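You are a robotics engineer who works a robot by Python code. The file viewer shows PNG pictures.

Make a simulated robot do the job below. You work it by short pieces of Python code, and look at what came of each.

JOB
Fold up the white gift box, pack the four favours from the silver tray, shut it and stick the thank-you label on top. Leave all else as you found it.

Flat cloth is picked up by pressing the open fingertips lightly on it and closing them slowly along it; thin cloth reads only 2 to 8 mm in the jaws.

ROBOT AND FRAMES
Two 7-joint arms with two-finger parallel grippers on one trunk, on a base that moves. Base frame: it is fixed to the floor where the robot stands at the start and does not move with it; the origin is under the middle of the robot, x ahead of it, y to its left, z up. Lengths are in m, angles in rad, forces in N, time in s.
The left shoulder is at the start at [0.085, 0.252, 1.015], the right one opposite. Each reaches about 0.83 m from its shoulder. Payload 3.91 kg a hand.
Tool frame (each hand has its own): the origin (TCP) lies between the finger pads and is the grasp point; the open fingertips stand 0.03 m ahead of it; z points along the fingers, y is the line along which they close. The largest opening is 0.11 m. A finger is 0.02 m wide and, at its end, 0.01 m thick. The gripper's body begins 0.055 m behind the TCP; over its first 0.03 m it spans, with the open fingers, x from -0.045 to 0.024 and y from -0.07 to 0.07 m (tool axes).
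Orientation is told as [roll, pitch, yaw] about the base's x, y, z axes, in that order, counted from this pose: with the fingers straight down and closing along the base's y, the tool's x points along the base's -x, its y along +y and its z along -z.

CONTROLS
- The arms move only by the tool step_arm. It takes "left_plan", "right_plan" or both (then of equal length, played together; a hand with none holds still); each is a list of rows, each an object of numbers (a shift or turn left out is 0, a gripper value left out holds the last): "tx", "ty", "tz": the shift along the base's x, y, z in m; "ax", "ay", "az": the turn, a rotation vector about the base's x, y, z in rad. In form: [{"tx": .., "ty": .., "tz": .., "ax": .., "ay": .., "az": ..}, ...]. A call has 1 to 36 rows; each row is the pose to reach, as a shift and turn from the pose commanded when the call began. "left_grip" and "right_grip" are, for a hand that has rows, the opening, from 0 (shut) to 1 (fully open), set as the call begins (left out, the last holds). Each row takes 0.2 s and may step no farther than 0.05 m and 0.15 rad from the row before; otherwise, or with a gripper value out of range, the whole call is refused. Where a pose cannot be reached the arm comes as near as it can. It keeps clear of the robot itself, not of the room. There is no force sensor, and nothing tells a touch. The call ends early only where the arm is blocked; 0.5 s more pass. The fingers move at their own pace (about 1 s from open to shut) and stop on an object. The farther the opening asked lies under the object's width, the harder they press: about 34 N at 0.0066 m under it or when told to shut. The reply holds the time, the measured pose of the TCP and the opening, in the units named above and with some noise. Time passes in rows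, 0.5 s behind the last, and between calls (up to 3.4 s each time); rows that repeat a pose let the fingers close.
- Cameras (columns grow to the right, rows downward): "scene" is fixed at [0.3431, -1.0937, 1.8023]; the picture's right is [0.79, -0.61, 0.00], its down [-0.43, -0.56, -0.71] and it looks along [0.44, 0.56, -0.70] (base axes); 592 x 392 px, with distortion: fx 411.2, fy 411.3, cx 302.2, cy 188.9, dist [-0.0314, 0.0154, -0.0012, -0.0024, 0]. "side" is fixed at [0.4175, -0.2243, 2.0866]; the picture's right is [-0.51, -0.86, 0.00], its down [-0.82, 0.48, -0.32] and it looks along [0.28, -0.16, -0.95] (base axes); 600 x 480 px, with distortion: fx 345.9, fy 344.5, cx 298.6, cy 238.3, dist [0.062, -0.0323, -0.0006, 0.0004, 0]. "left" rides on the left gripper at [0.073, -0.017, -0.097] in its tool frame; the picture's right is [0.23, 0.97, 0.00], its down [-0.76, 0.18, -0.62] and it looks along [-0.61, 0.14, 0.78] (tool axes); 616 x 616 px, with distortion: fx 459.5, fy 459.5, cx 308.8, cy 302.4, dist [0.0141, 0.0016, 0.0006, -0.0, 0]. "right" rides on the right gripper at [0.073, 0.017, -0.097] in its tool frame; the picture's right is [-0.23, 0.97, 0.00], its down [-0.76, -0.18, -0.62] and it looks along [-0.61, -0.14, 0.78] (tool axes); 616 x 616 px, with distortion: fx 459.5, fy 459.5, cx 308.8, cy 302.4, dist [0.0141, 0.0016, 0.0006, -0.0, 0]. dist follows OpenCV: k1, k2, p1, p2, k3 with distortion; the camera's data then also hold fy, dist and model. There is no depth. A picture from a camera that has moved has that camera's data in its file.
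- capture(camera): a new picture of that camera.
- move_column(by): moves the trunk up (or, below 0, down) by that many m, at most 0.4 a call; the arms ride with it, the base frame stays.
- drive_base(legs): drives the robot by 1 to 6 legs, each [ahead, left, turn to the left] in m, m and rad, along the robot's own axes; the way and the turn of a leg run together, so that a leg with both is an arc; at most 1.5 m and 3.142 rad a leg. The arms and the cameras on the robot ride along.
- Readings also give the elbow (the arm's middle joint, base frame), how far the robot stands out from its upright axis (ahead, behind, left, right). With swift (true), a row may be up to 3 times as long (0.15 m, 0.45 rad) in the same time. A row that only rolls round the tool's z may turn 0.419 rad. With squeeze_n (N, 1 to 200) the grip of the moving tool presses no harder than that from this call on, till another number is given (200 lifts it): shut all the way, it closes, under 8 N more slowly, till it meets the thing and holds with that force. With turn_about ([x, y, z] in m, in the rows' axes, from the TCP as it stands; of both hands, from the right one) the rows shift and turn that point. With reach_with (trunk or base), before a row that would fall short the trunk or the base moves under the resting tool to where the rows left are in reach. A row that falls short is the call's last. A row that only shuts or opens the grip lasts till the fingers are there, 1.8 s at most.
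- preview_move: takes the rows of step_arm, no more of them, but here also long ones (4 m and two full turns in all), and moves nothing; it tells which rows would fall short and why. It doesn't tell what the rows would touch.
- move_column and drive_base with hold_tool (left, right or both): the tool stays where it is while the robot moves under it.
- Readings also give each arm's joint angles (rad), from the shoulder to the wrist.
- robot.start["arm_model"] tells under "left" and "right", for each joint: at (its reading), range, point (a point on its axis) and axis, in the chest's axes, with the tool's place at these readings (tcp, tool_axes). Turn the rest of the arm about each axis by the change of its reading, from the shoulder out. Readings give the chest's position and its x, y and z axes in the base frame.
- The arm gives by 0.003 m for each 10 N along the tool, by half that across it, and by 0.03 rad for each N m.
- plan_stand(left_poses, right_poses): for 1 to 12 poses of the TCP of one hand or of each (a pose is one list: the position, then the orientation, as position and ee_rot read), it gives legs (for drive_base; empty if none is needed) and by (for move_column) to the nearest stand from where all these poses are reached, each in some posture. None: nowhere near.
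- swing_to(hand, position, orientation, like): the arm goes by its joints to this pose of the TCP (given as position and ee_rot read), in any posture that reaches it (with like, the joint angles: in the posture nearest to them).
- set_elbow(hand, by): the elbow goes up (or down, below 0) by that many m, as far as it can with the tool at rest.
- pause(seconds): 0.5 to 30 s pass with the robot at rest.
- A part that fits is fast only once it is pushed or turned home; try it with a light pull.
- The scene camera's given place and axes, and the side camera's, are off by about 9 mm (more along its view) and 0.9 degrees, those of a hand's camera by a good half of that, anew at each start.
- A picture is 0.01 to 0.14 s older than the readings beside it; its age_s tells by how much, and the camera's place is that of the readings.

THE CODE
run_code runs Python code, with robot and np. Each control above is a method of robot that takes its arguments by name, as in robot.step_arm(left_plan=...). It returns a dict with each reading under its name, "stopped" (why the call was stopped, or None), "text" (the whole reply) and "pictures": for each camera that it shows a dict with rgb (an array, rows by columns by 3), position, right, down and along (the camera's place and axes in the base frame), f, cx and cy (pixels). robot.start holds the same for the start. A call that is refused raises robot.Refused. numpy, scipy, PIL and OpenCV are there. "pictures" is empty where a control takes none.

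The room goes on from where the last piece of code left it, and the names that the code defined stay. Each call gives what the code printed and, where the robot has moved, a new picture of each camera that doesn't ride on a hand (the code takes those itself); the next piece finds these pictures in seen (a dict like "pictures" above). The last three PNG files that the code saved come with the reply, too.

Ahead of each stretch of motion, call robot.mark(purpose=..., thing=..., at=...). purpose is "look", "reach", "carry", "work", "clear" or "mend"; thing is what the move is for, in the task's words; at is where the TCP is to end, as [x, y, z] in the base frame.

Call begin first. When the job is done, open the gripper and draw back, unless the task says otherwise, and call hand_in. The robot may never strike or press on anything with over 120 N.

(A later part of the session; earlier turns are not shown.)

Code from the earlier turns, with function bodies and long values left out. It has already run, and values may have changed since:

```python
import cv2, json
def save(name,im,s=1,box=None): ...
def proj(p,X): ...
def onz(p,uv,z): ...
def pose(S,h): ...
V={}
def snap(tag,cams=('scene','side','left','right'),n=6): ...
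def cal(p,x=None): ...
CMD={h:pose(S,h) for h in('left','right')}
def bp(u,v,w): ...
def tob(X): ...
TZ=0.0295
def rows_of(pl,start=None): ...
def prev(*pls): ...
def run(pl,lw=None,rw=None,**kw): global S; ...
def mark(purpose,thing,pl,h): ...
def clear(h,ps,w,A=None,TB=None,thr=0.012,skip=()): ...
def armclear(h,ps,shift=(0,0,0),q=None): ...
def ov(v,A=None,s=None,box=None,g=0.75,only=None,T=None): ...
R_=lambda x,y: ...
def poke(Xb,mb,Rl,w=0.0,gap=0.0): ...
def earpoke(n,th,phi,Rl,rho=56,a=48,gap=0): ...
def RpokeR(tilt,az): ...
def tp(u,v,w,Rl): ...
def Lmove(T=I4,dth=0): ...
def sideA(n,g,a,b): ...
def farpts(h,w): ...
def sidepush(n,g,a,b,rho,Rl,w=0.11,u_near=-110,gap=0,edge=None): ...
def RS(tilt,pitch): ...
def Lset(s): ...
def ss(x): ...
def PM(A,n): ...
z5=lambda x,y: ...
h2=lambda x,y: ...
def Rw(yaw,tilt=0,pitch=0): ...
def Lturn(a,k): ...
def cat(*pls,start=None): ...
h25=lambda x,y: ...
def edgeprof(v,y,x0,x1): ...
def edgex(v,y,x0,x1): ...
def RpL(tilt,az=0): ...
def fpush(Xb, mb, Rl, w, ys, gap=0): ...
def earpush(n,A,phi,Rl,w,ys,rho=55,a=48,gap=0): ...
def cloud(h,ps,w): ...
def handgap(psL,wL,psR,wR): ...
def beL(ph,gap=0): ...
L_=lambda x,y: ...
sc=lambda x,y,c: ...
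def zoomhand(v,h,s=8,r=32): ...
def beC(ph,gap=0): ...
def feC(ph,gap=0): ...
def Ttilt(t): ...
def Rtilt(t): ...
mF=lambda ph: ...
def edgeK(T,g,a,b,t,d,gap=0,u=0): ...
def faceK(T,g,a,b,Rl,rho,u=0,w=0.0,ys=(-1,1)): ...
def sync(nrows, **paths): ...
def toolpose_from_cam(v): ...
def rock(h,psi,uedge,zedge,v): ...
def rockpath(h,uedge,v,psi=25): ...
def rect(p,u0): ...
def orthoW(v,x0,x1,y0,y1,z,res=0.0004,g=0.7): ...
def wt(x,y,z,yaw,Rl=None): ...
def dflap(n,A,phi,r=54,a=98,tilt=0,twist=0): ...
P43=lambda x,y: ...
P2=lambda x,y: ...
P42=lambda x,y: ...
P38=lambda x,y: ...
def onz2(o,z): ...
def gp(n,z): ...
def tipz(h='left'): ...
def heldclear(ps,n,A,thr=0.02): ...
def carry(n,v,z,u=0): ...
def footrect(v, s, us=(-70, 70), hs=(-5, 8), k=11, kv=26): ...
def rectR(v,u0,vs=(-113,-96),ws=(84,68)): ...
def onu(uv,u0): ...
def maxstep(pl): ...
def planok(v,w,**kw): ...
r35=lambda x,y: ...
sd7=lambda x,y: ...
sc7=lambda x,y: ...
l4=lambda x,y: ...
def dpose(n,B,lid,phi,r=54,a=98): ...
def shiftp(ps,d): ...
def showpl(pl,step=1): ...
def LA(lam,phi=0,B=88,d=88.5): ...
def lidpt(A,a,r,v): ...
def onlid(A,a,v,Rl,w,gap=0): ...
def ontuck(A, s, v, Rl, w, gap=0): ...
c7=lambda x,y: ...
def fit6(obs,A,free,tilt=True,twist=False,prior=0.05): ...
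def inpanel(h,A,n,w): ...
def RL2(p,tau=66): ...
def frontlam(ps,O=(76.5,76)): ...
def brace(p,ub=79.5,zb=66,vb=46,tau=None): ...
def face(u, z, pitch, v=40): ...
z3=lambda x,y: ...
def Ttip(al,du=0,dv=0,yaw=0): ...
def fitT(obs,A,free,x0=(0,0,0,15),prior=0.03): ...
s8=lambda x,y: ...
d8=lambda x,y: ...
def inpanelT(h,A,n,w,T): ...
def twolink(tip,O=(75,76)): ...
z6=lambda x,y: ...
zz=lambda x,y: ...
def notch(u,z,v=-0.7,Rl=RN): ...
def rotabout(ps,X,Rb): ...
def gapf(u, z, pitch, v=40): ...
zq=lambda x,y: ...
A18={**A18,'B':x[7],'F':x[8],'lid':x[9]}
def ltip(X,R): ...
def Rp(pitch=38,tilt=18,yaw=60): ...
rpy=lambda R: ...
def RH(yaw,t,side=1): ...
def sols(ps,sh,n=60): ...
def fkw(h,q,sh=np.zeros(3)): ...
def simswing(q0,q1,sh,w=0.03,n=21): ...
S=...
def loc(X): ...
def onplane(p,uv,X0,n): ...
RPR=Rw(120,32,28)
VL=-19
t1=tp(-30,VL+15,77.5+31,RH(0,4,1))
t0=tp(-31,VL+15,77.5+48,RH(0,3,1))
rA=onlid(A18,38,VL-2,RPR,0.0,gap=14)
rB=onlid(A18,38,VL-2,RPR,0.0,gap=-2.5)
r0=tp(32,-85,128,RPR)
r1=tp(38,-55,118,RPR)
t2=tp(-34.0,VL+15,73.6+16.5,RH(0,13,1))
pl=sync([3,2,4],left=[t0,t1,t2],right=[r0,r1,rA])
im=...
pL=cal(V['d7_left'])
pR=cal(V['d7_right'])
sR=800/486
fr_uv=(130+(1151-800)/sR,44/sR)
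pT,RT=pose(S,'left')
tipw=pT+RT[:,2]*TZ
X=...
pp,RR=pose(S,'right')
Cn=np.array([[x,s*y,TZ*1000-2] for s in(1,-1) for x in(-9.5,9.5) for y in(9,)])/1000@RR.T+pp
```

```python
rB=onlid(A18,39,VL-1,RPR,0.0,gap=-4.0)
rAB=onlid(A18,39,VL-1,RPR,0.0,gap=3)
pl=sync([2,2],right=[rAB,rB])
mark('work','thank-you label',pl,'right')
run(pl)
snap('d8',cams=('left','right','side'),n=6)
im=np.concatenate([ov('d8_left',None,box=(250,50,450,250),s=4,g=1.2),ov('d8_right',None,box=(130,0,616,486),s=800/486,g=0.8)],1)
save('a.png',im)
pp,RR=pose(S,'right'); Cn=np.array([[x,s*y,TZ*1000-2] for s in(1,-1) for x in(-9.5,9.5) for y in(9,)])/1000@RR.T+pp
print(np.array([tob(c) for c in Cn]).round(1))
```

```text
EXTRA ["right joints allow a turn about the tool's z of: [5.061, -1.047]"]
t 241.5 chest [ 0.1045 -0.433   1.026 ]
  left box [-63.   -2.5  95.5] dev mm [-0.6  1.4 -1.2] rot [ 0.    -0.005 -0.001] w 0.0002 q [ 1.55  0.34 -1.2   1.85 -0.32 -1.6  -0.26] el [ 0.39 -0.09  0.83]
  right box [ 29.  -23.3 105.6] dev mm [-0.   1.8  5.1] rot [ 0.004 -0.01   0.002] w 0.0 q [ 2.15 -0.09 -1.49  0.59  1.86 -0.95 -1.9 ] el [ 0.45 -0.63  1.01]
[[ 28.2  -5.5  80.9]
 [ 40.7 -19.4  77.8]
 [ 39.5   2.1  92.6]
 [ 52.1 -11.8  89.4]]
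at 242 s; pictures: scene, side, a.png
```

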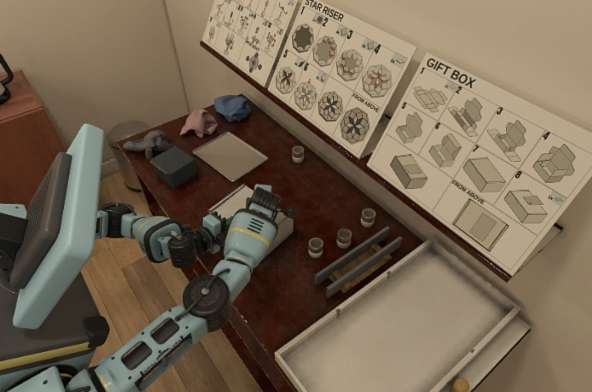

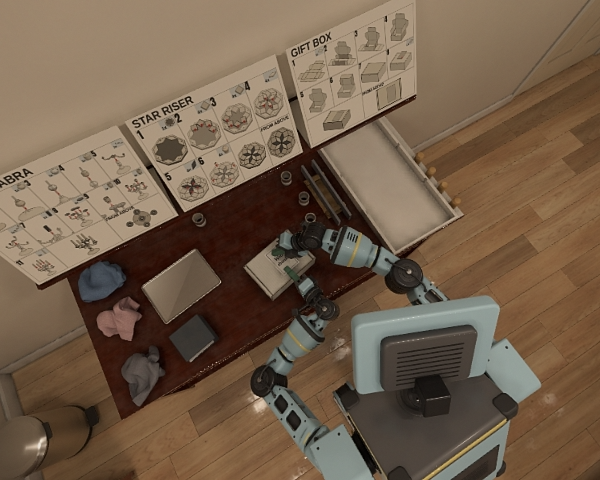

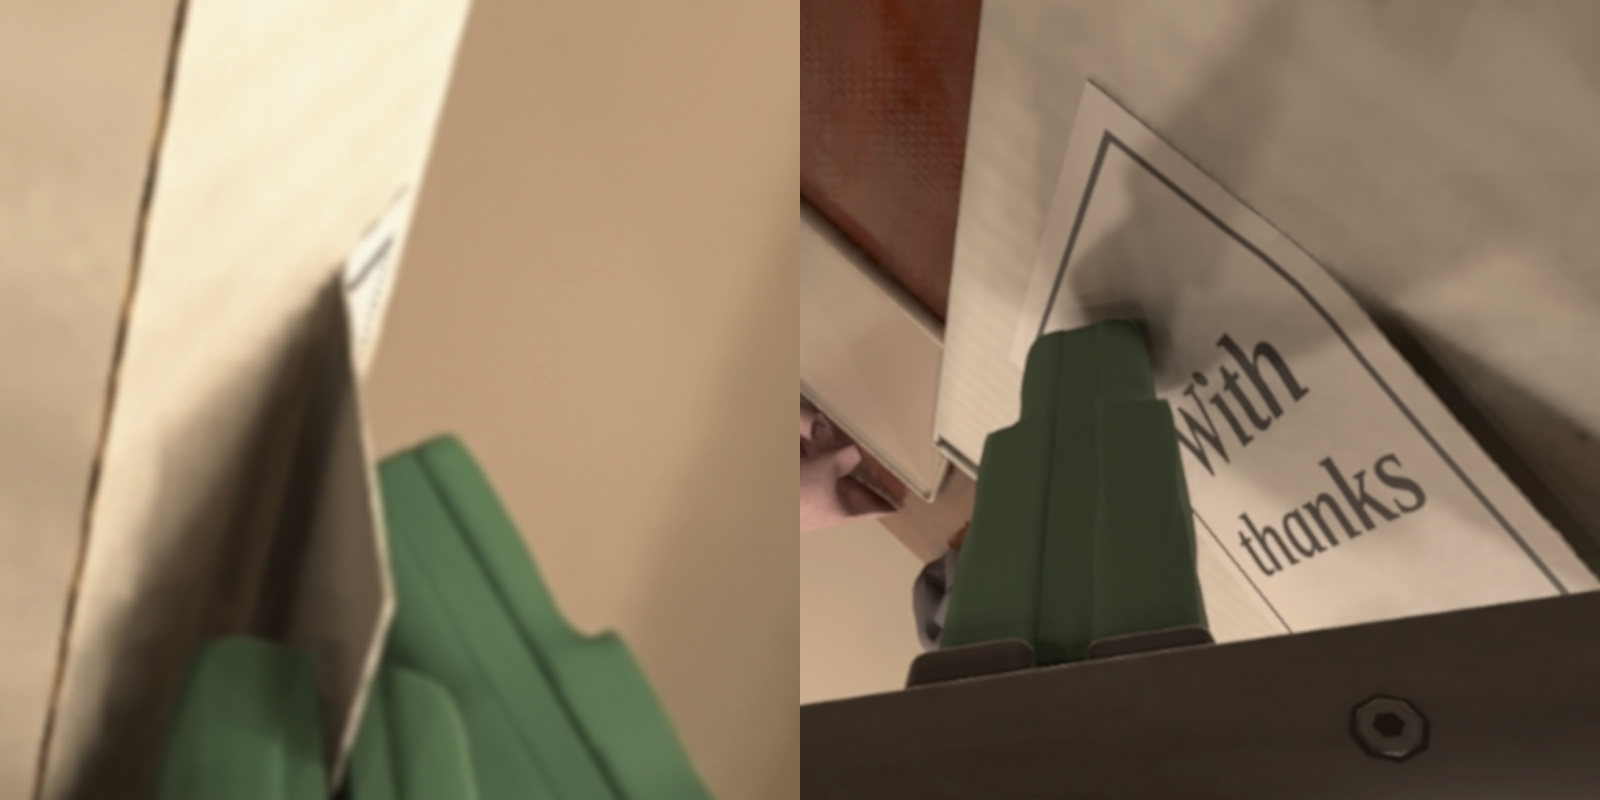

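```python
w1=tp(-62,VL+15,99,RH(0,13,1)); w2=tp(-105,VL+20,122,RH(0,12,1))
robot.mark(purpose='clear',thing='thank-you label',at=[float(x) for x in w2[0]])
run({'left':[CMD['left']]},lw=0.006)
pl=sync([4,3],left=[w1,w2])
prev(pl); handgap(pl['left'],0.006,[CMD['right']],0.0)
run(pl)
snap('d9',cams=('left','right','side'),n=6)
im=np.concatenate([ov('d9_left',None,box=(100,0,500,400),s=2,g=1.2),ov('d9_right',None,box=(130,0,616,486),s=800/486,g=0.8)],1)
save('a.png',im)
save('b.png',ov('d9_side',None,box=(235,215,335,315),s=8,g=0.9))
```

```text
EXTRA ["left joints allow a turn about the tool's z of: [4.014, -3.142]"]
t 242.7 chest [ 0.1044 -0.433   1.026 ]
  left box [-62.4  -1.8  95.4] dev mm [-0.2  2.2 -1.3] rot [ 0.    -0.005 -0.001] w 0.0064 q [ 1.55  0.34 -1.2   1.85 -0.32 -1.6  -0.26] el [ 0.39 -0.09  0.83]
  right box [ 29.1 -23.3 105.6] dev mm [0.1 1.8 5.1] rot [ 0.004 -0.01   0.002] w 0.0 q [ 2.15 -0.09 -1.49  0.59  1.86 -0.95 -1.9 ] el [ 0.45 -0.62  1.01]
rows [7] -> every row is in reach
hand gap 26 ('f+', 'body', 0)
EXTRA ["left joints allow a turn about the tool's z of: [4.189, -3.142]"]
t 244.5 chest [ 0.1044 -0.433   1.0258]
  left box [-132.2    2.1  127.7] dev mm [ 1.4  1.5 -0.4] rot [-0.002 -0.002 -0.006] w 0.0064 q [ 1.55  0.33 -1.23  2.1  -0.36 -1.84 -0.33] el [ 0.39 -0.1   0.83]
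  right box [ 29.1 -23.3 105.7] dev mm [0.1 1.8 5.2] rot [ 0.004 -0.01   0.002] w 0.0 q [ 2.15 -0.09 -1.49  0.59  1.86 -0.95 -1.9 ] el [ 0.45 -0.62  1.01]
at 245 s; pictures: scene, side, a.png, b.png
```

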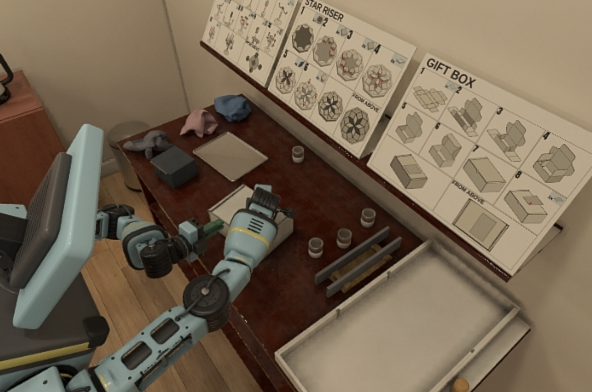

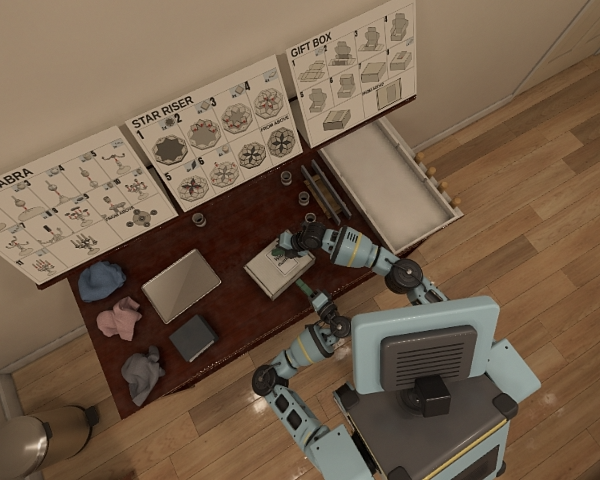

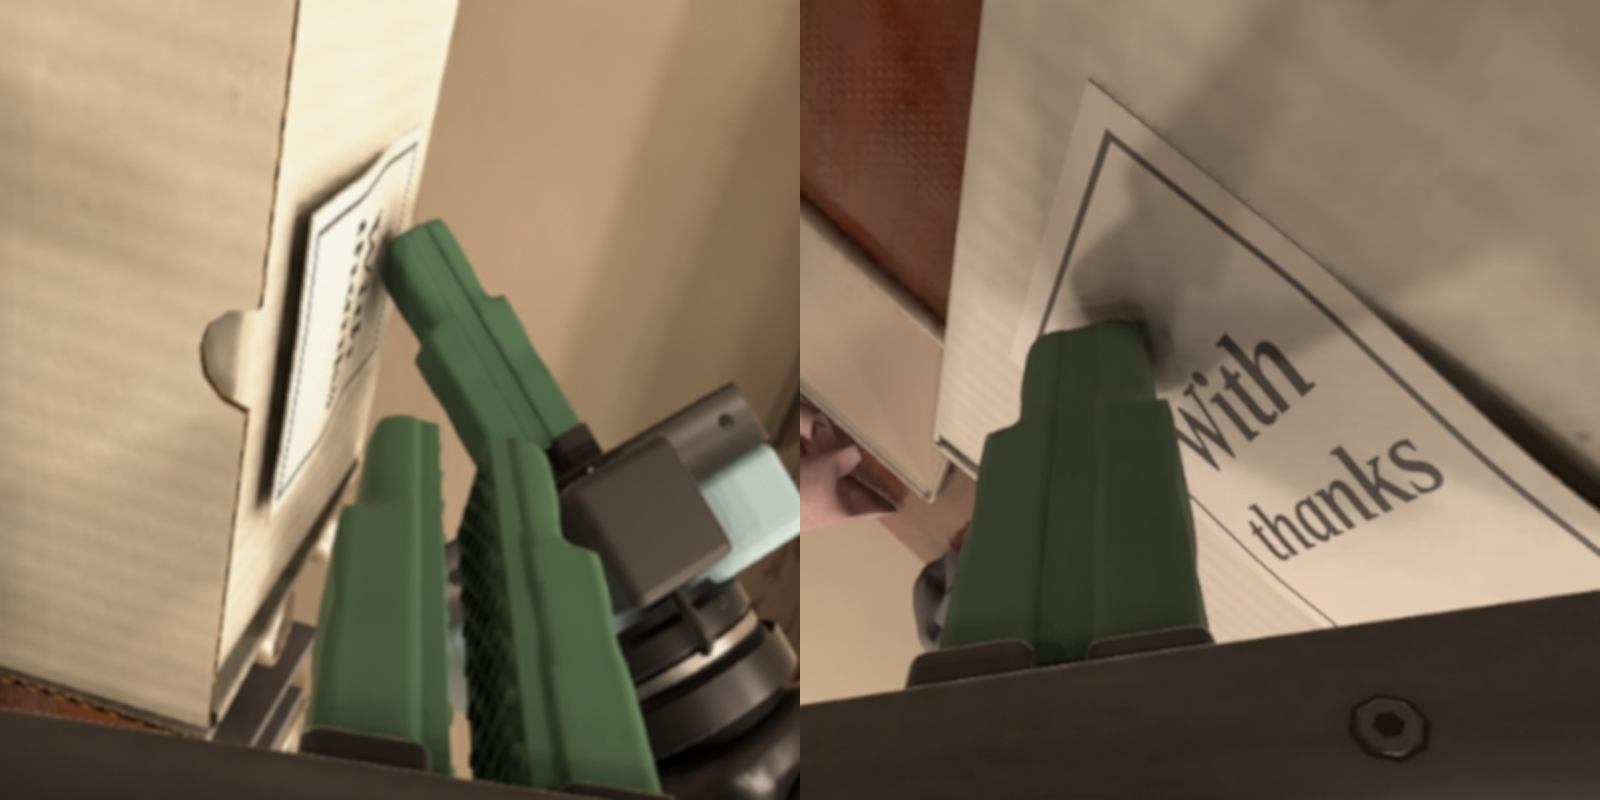

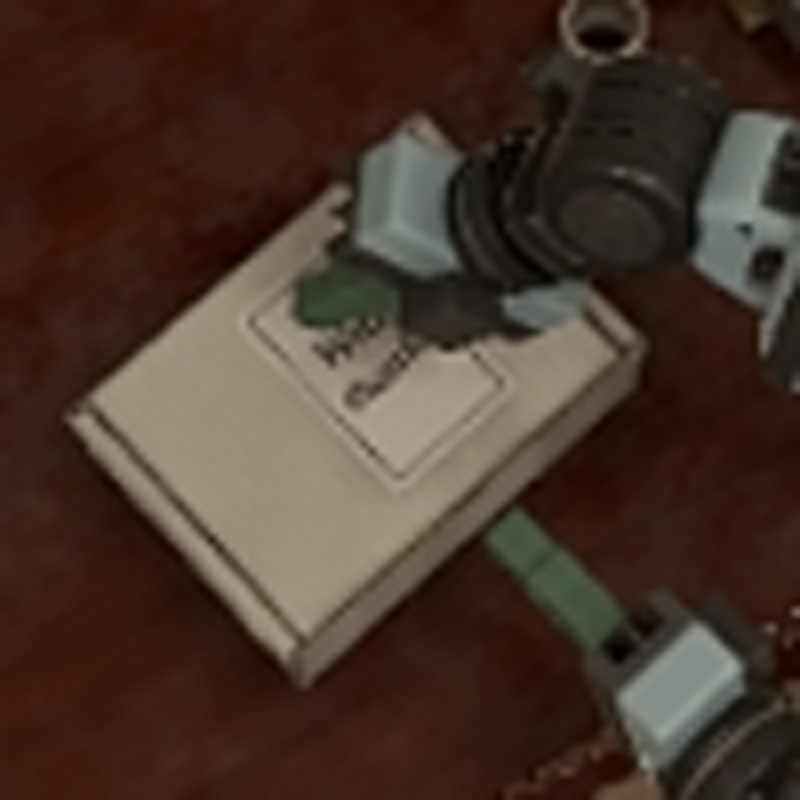

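```python
def hop(a0,a1,g1,v=VL-1,up=11):
    return [onlid(A18,a0+(a1-a0)*0.1,v,RPR,0.0,gap=up-2),onlid(A18,a0+(a1-a0)*0.9,v,RPR,0.0,gap=up),onlid(A18,a1,v,RPR,0.0,gap=g1)]
pl=sync([2,2,3],right=hop(39,76,-3.0)); pl['right'].append(pl['right'][-1])
print(np.array([tob(p+R[:,2]*TZ) for p,R in pl['right']]).round(1))
prev(pl); handgap([CMD['left']],0.006,pl['right'],0.0)
mark('work','thank-you label',pl,'right')
run(pl)
snap('d10',cams=('left','right','side'),n=6)
im=np.concatenate([ov('d10_left',None,box=(170,30,430,290),s=800/260,g=1.2),ov('d10_right',None,box=(130,0,616,486),s=800/486,g=0.8)],1)
save('a.png',im)
```

```text
[[38.2 -9.4 84.8]
 [34.1 -9.4 90.3]
 [21.3 -9.4 91.7]
 [ 8.7 -9.4 91.3]
 [ 5.5 -9.4 87.4]
 [ 4.4 -9.4 82.7]
 [ 3.3 -9.4 78. ]
 [ 3.3 -9.4 78. ]]
rows [8] -> every row is in reach
hand gap 35 ('f+', 'body', 6)
EXTRA ["right joints allow a turn about the tool's z of: [5.061, -1.222]"]
t 246.3 chest [ 0.1061 -0.432   1.0269]
  left box [-132.2    1.2  126.4] dev mm [ 1.6  0.6 -1.7] rot [-0.002 -0.002 -0.004] w 0.0064 q [ 1.55  0.33 -1.23  2.09 -0.36 -1.84 -0.33] el [ 0.39 -0.1   0.83]
  right box [ -7.2 -24.1 105.5] dev mm [1.  1.2 5.5] rot [ 0.004 -0.011 -0.002] w 0.0 q [ 2.18  0.09 -1.59  0.98  1.8  -0.85 -1.65] el [ 0.46 -0.69  1.01]
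at 246 s; pictures: scene, side, a.png
```

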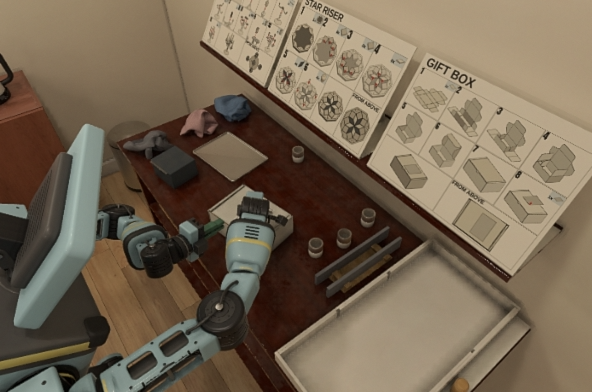

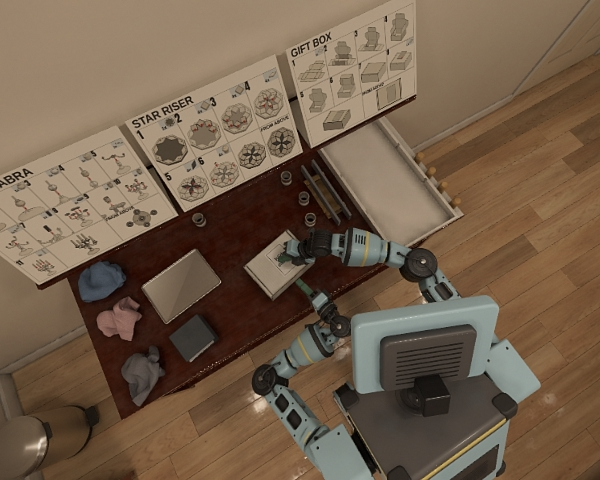

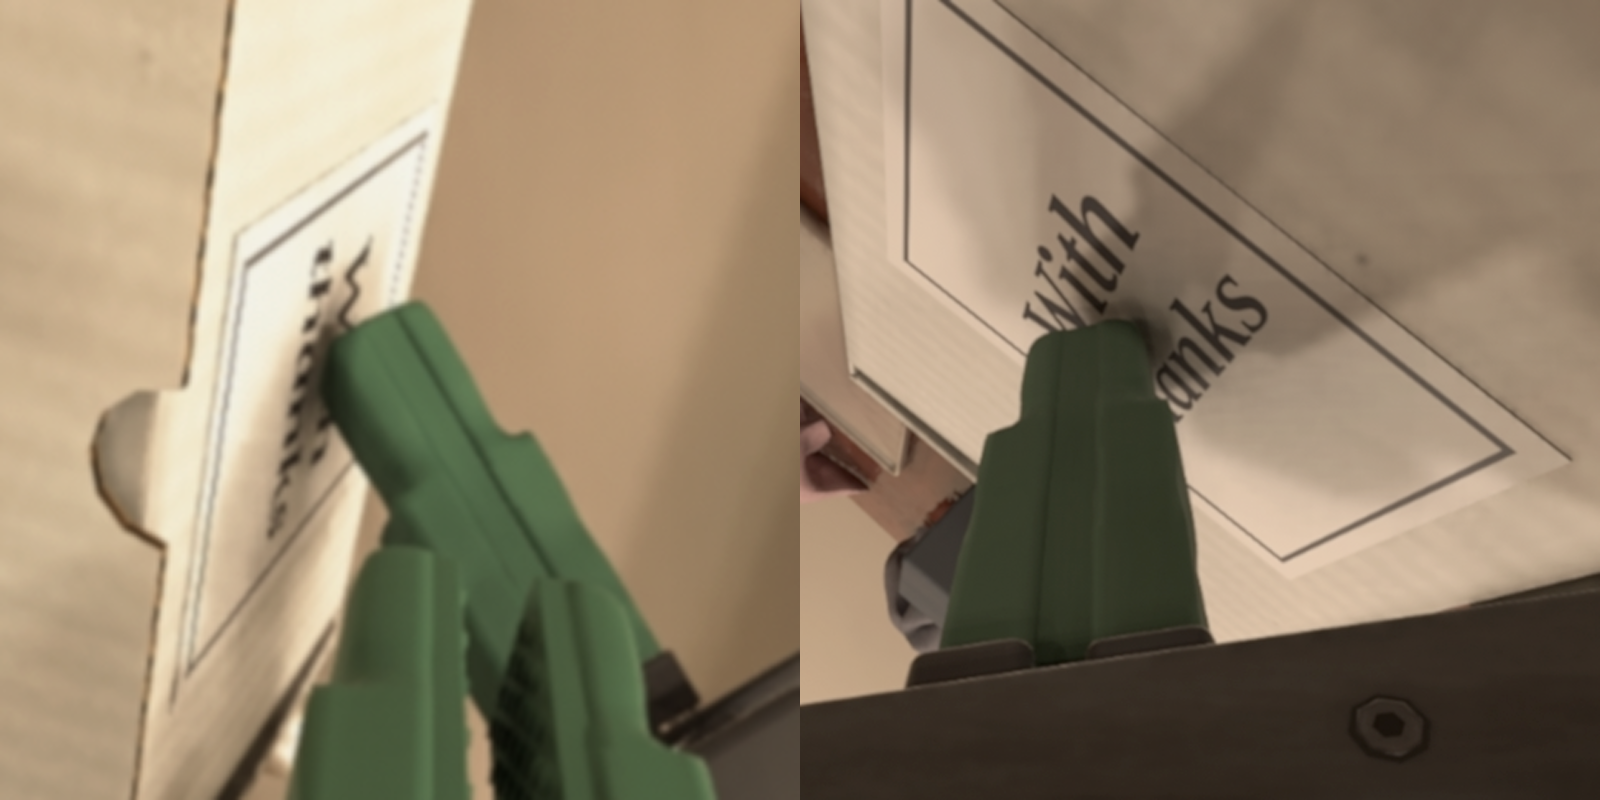

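```python
pl=sync([2,2,3],right=hop(76,113,-1.5,up=12)); pl['right'].append(pl['right'][-1])
prev(pl); handgap([CMD['left']],0.006,pl['right'],0.0); clear('right',pl['right'],0.0,A18,thr=0.02)
```

```text
rows [8] -> every row is in reach
hand gap 19 ('f+', 'body', 6)
right close: f+-lid 0@6, f--lid 5@6, f+-F 16@6, f+-tuck 17@6
at 246 s; pictures: scene, side
```

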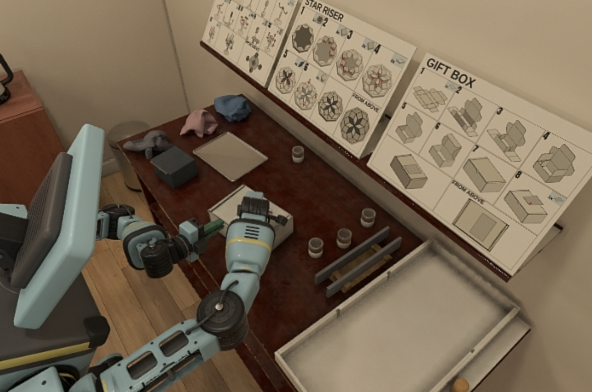

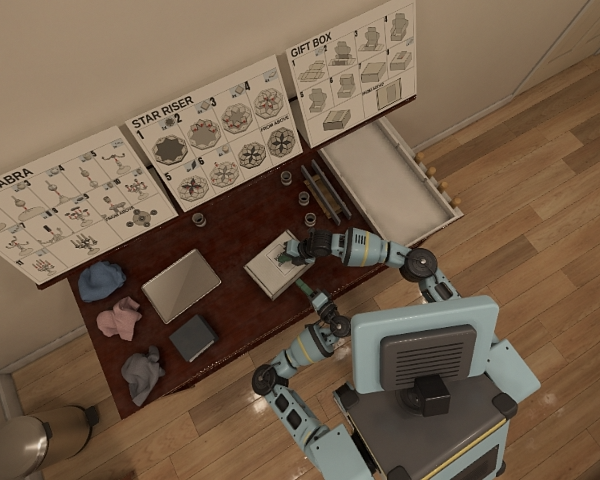

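```python
mark('work','thank-you label',pl,'right')
run(pl)
snap('d11',cams=('left','right','side'),n=6)
im=np.concatenate([ov('d11_left',None,box=(170,30,430,290),s=800/260,g=1.2),ov('d11_right',None,box=(130,0,616,486),s=800/486,g=0.8)],1)
save('a.png',im)
```

```text
EXTRA ["right joints allow a turn about the tool's z of: [4.887, -1.396]"]
t 248.1 chest [ 0.1055 -0.4338  1.0272]
  left box [-132.3    1.2  126.3] dev mm [ 1.5  0.6 -1.8] rot [-0.002 -0.002 -0.004] w 0.0064 q [ 1.55  0.33 -1.23  2.09 -0.36 -1.84 -0.33] el [ 0.39 -0.1   0.83]
  right box [-44.5 -23.6 105.3] dev mm [0.6 1.6 5.2] rot [ 0.004 -0.01  -0.   ] w 0.0 q [ 2.21  0.2  -1.64  1.23  1.72 -0.79 -1.47] el [ 0.46 -0.72  1.02]
at 248 s; pictures: scene, side, a.png
```

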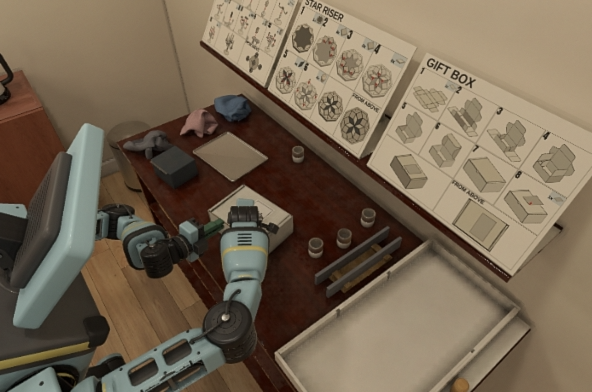

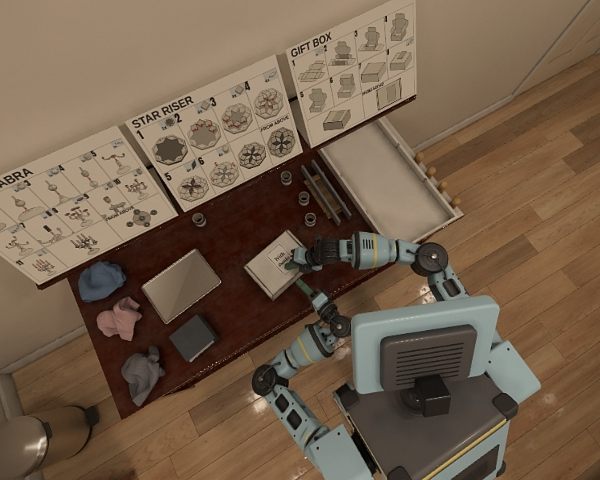

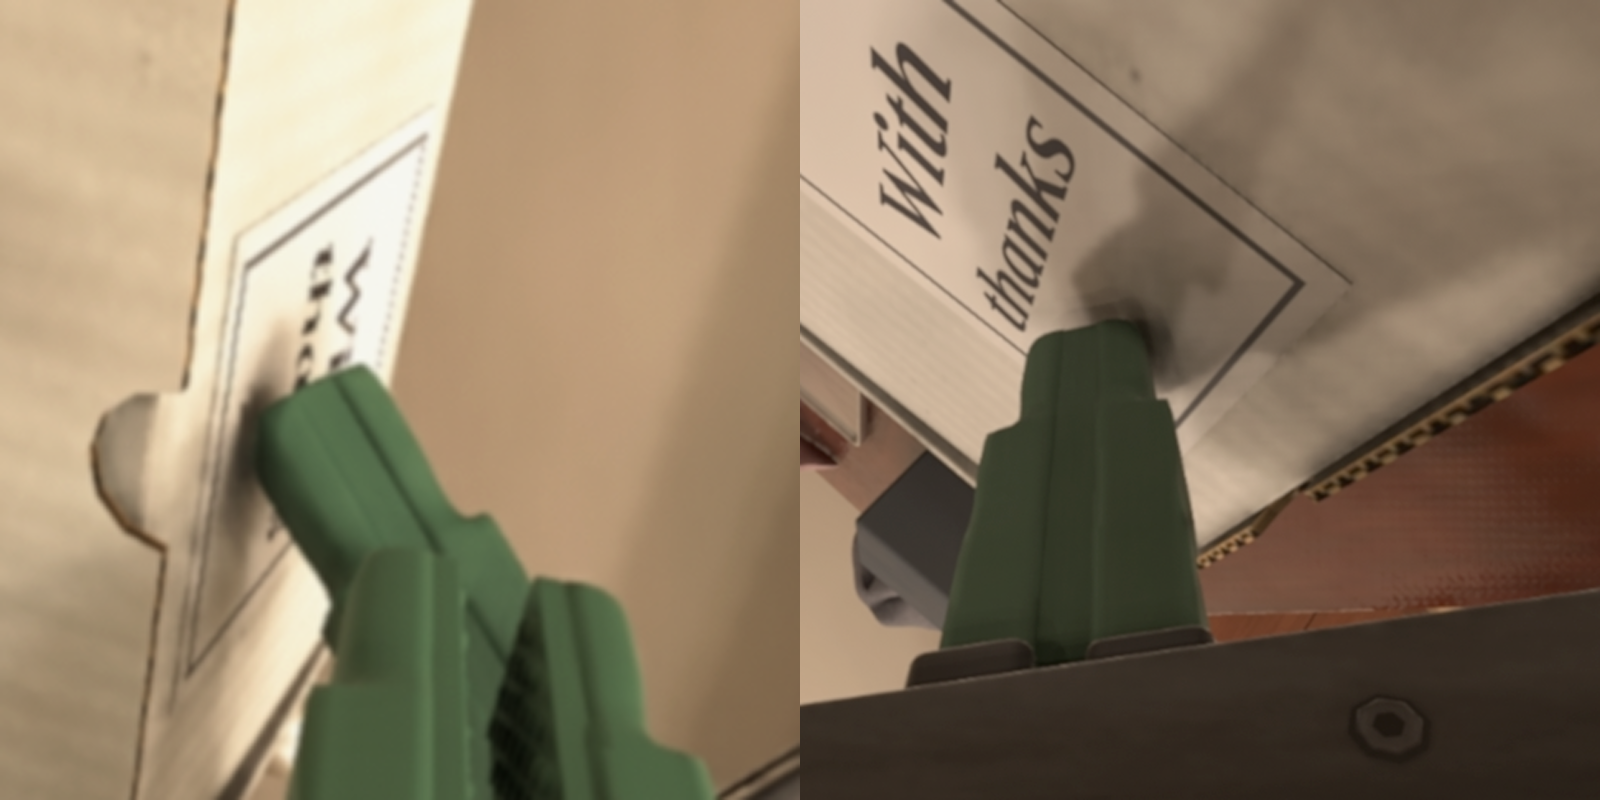

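```python
u1=onlid(A18,113,VL-3,RPR,0.0,gap=14); u2=tp(-28,-45,135,RPR)
pl=sync([2,2],right=[u1,u2])
handgap([CMD['left']],0.006,pl['right'],0.0)
mark('clear','thank-you label',pl,'right')
run(pl)
snap('d12',n=8)
im=np.concatenate([ov('d12_left',None,box=(170,30,430,290),s=800/260,g=1.2),ov('d12_right',None,box=(130,0,616,486),s=800/486,g=0.8)],1)
save('a.png',im)
save('b.png',np.concatenate([ov('d12_side',A18,box=(235,215,335,315),s=8,g=0.9,only=['lid']),ov('d12_scene',None,box=(195,165,295,265),s=8,g=0.9)],1))
```

```text
hand gap 23 ('f+', 'body', 0)
EXTRA ["right joints allow a turn about the tool's z of: [5.061, -1.396]"]
t 249.5 chest [ 0.1058 -0.4338  1.0273]
  left box [-132.     1.2  126.1] dev mm [ 1.8  0.6 -2. ] rot [-0.     0.    -0.004] w 0.0064 q [ 1.55  0.33 -1.23  2.09 -0.36 -1.84 -0.33] el [ 0.39 -0.1   0.83]
  right box [-37.7 -58.4 159.8] dev mm [1.5 2.6 2.7] rot [-0.002 -0.002  0.002] w 0.0 q [ 2.28  0.26 -1.58  1.21  1.81 -0.9  -1.55] el [ 0.45 -0.74  1.05]
at 250 s; pictures: scene, side, a.png, b.png
```

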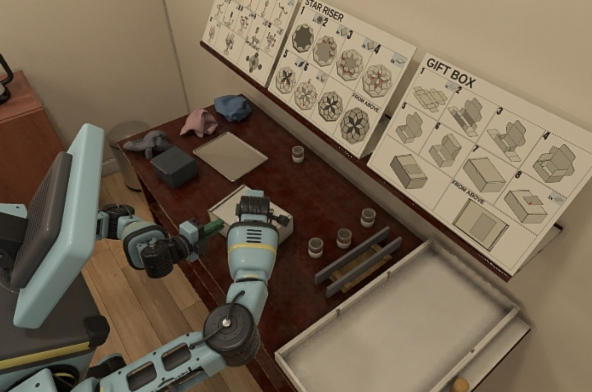

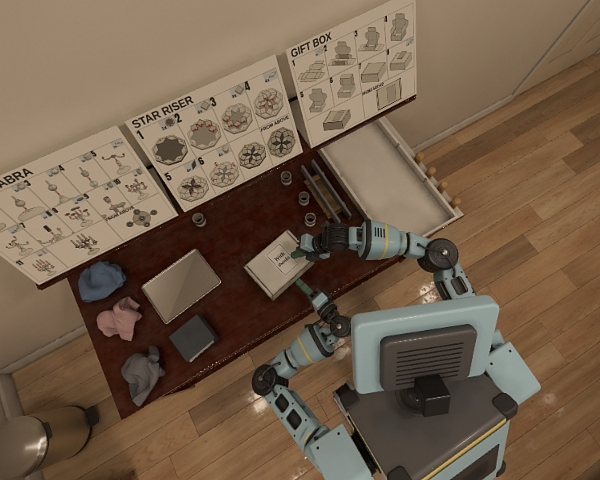

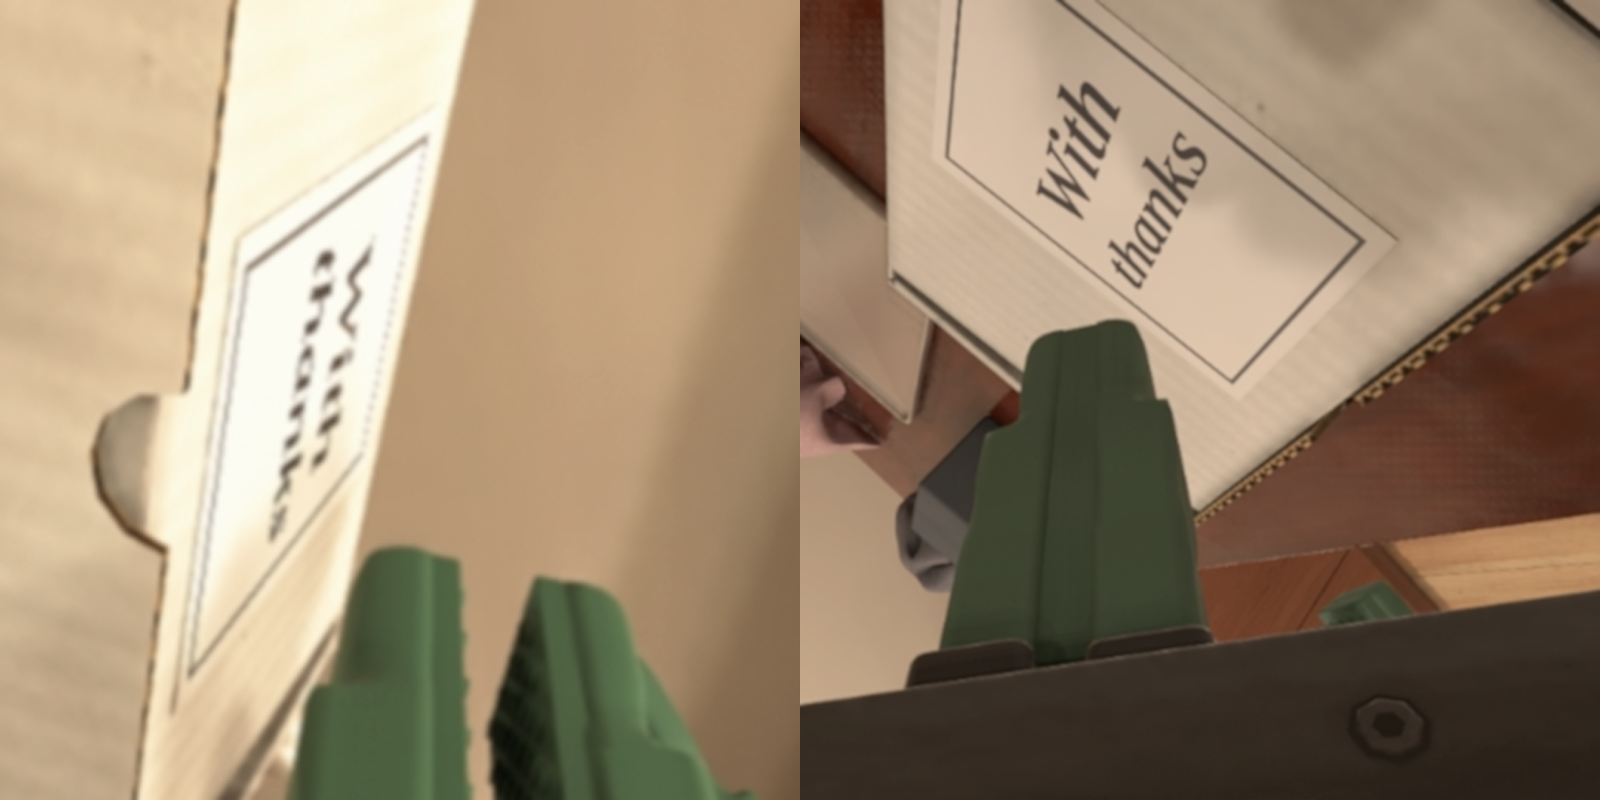

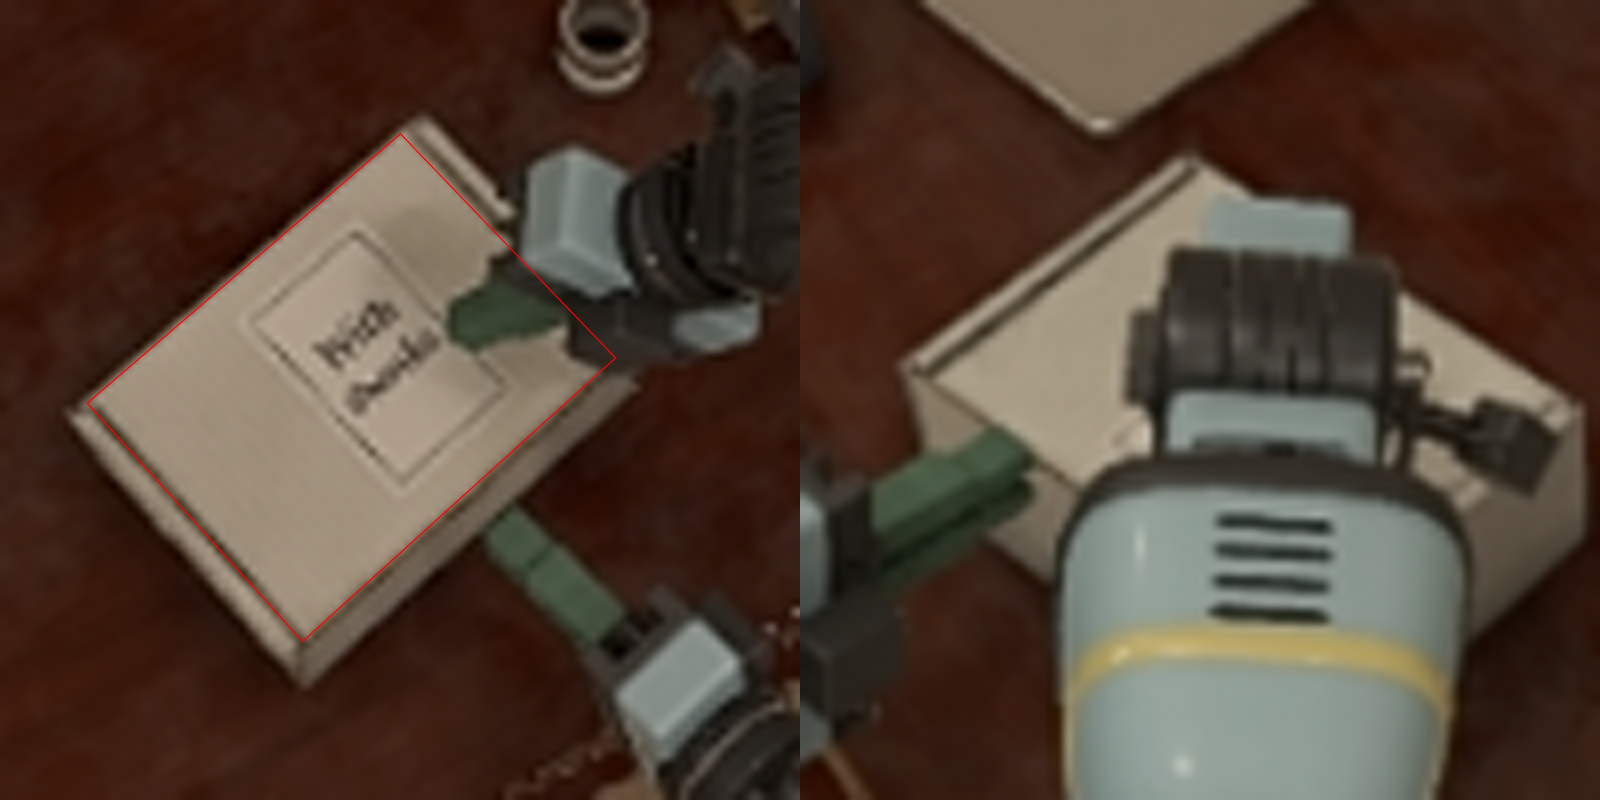

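```python
L1=tp(-112,35,150,RH(0,10,1)); L2=ltip([0.585,-0.16,0.965],RH(14,8,1))
R1=tp(-45,-90,165,RPR); R2=tp(-150,-165,215,Rw(112,24,25))
pl=sync([3,5],left=[L1,L2],right=[R1,R2])
print(maxstep(pl)); prev(pl)
for w in(0.02,0.11):
    clear('left',pl['left'],w,A18,thr=0.05); clear('right',pl['right'],w,A18,thr=0.05)
armclear('left',pl['left']); armclear('right',pl['right'])
handgap(pl['left'],0.11,pl['right'],0.11)
```

```text
[(np.float64(0.033), np.float64(0.012)), (np.float64(0.027), np.float64(0.044))]
rows [8] -> every row is in reach
left close: 
right close: 
left close: f--F 45@0, f--lid 48@0, f--tuck 49@0
right close: f+-iR 26@0, f+-F 27@0, f+-sR 27@0, f+-oR 29@0, f+-eFR 29@0, f+-dR 31@0, f+-tuck 31@0, f+-lid 32@0
left arm: {} maxerr 0.0080
    0 [ 1.55  0.36 -1.22  2.14 -0.36 -1.86 -0.34] el [ 0.39 -0.09  0.84] wr [ 0.41 -0.38  0.94]
    1 [ 1.56  0.39 -1.2   2.18 -0.35 -1.87 -0.35] el [ 0.39 -0.08  0.84] wr [ 0.41 -0.37  0.94]
    2 [ 1.56  0.43 -1.19  2.23 -0.34 -1.87 -0.37] el [ 0.39 -0.07  0.84] wr [ 0.4  -0.36  0.95]
    4 [ 1.55  0.6  -1.1   2.37 -0.27 -1.85 -0.38] el [ 0.37 -0.02  0.86] wr [ 0.39 -0.3   0.97]
    5 [ 1.54  0.7  -1.05  2.43 -0.21 -1.82 -0.38] el [0.35 0.01 0.87] wr [ 0.38 -0.27  0.98]
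    7 [ 1.49  0.91 -0.9   2.49 -0.08 -1.72 -0.36] el [0.31 0.07 0.89] wr [ 0.38 -0.21  0.99]
right arm: {} maxerr 0.0000
    0 [ 2.29  0.3  -1.58  1.25  1.82 -0.92 -1.55] el [ 0.45 -0.76  1.05] wr [ 0.65 -0.52  1.07]
    1 [ 2.3   0.34 -1.57  1.28  1.83 -0.94 -1.56] el [ 0.44 -0.77  1.06] wr [ 0.65 -0.54  1.08]
    2 [ 2.32  0.39 -1.56  1.33  1.84 -0.96 -1.55] el [ 0.44 -0.79  1.06] wr [ 0.64 -0.56  1.09]
    4 [ 2.4   0.52 -1.58  1.51  1.82 -1.01 -1.39] el [ 0.42 -0.82  1.08] wr [ 0.61 -0.58  1.12]
    5 [ 2.44  0.58 -1.59  1.59  1.82 -1.04 -1.32] el [ 0.41 -0.84  1.09] wr [ 0.59 -0.6   1.13]
    7 [ 2.52  0.69 -1.6   1.73  1.84 -1.12 -1.2 ] el [ 0.38 -0.88  1.11] wr [ 0.55 -0.63  1.16]
hand gap 75 ('f+', 'body', 0)
at 250 s; pictures: scene, side
```

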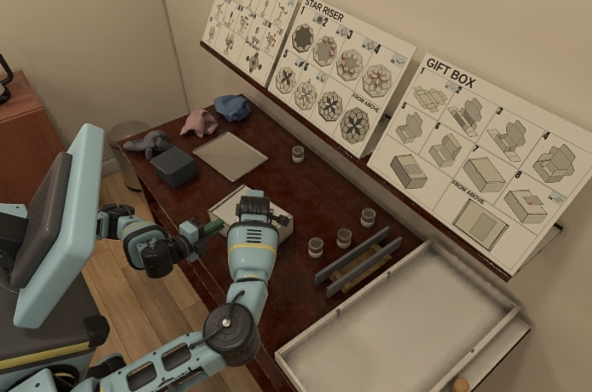

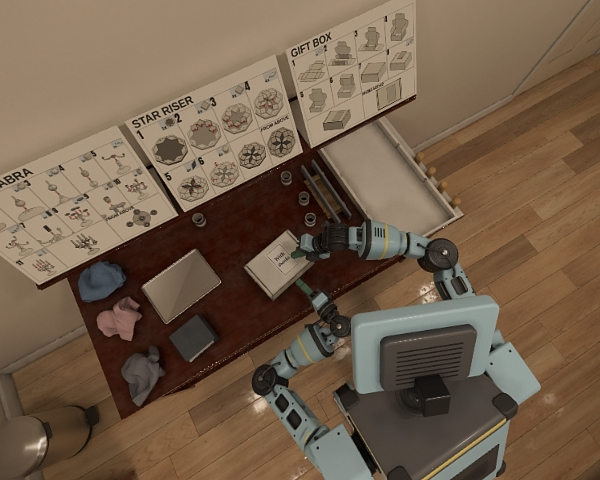

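```python
L2=ltip([0.612,-0.15,0.985],RH(10,6,1))
pl=sync([3,6],left=[L1,L2],right=[R1,R2])
print(maxstep(pl)); armclear('left',pl['left'])
t=robot.preview_move(**rows_of(pl))['text']; print(t)
if 'every row is in reach' in t:
    mark('clear','gift box',pl,'right')
    run(pl,lw=0.11,rw=0.11)
    snap('d13',n=8)
    save('a.png',np.concatenate([ov('d13_side',None,box=(235,215,335,315),s=8,g=0.9),ov('d13_scene',None,box=(195,165,305,275),s=800/110,g=0.9)],1))
    st=robot.start['pictures']
    print(st.keys())
    save('b.png',np.concatenate([cv2.resize(st['side']['rgb'][100:430,50:480],None,fx=1.8,fy=1.8),cv2.resize(np.asarray(V['d13_side']['rgb']).astype(np.uint8)[100:430,50:480],None,fx=1.8,fy=1.8)],1))
    save('c.png',np.concatenate([cv2.resize(st['scene']['rgb'][70:392,100:540],None,fx=1.8,fy=1.8),cv2.resize(np.asarray(V['d13_scene']['rgb']).astype(np.uint8)[70:392,100:540],None,fx=1.8,fy=1.8)],1))
```

```text
[(np.float64(0.03), np.float64(0.013)), (np.float64(0.023), np.float64(0.037))]
left arm: {} maxerr 0.0000
    0 [ 1.55  0.36 -1.22  2.14 -0.36 -1.86 -0.34] el [ 0.39 -0.09  0.84] wr [ 0.41 -0.38  0.94]
    1 [ 1.56  0.39 -1.2   2.18 -0.35 -1.87 -0.35] el [ 0.39 -0.08  0.84] wr [ 0.41 -0.37  0.94]
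    3 [ 1.56  0.5  -1.15  2.29 -0.3  -1.84 -0.38] el [ 0.38 -0.05  0.85] wr [ 0.4  -0.33  0.96]
    4 [ 1.56  0.6  -1.1   2.34 -0.25 -1.8  -0.38] el [ 0.37 -0.02  0.86] wr [ 0.4  -0.3   0.97]
    6 [ 1.55  0.79 -0.99  2.42 -0.13 -1.69 -0.37] el [0.34 0.04 0.88] wr [ 0.4  -0.25  0.99]
    8 [ 1.53  1.   -0.87  2.45  0.   -1.52 -0.34] el [0.29 0.09 0.91] wr [ 0.4  -0.19  1.01]
every row is in reach
EXTRA ["left joints allow a turn about the tool's z of: [3.491, -3.84]", "right joints allow a turn about the tool's z of: [4.363, -1.745]"]
t 251.8 chest [ 0.1056 -0.434   1.0273]
  left box [-107.   201.7  224.7] dev mm [-0.9  2.8 -0.7] rot [ 0.002  0.005 -0.001] w 0.1097 q [ 1.53  1.01 -0.88  2.45  0.01 -1.52 -0.34] el [0.29 0.09 0.91]
  right box [-160.6 -177.9  240.1] dev mm [ 1.  -0.8  0.7] rot [ 0.004 -0.008 -0.002] w 0.1102 q [ 2.52  0.7  -1.6   1.74  1.84 -1.11 -1.2 ] el [ 0.38 -0.88  1.11]
dict_keys(['scene', 'right', 'left', 'side'])
at 252 s; pictures: scene, side, a.png, b.png, c.png
```

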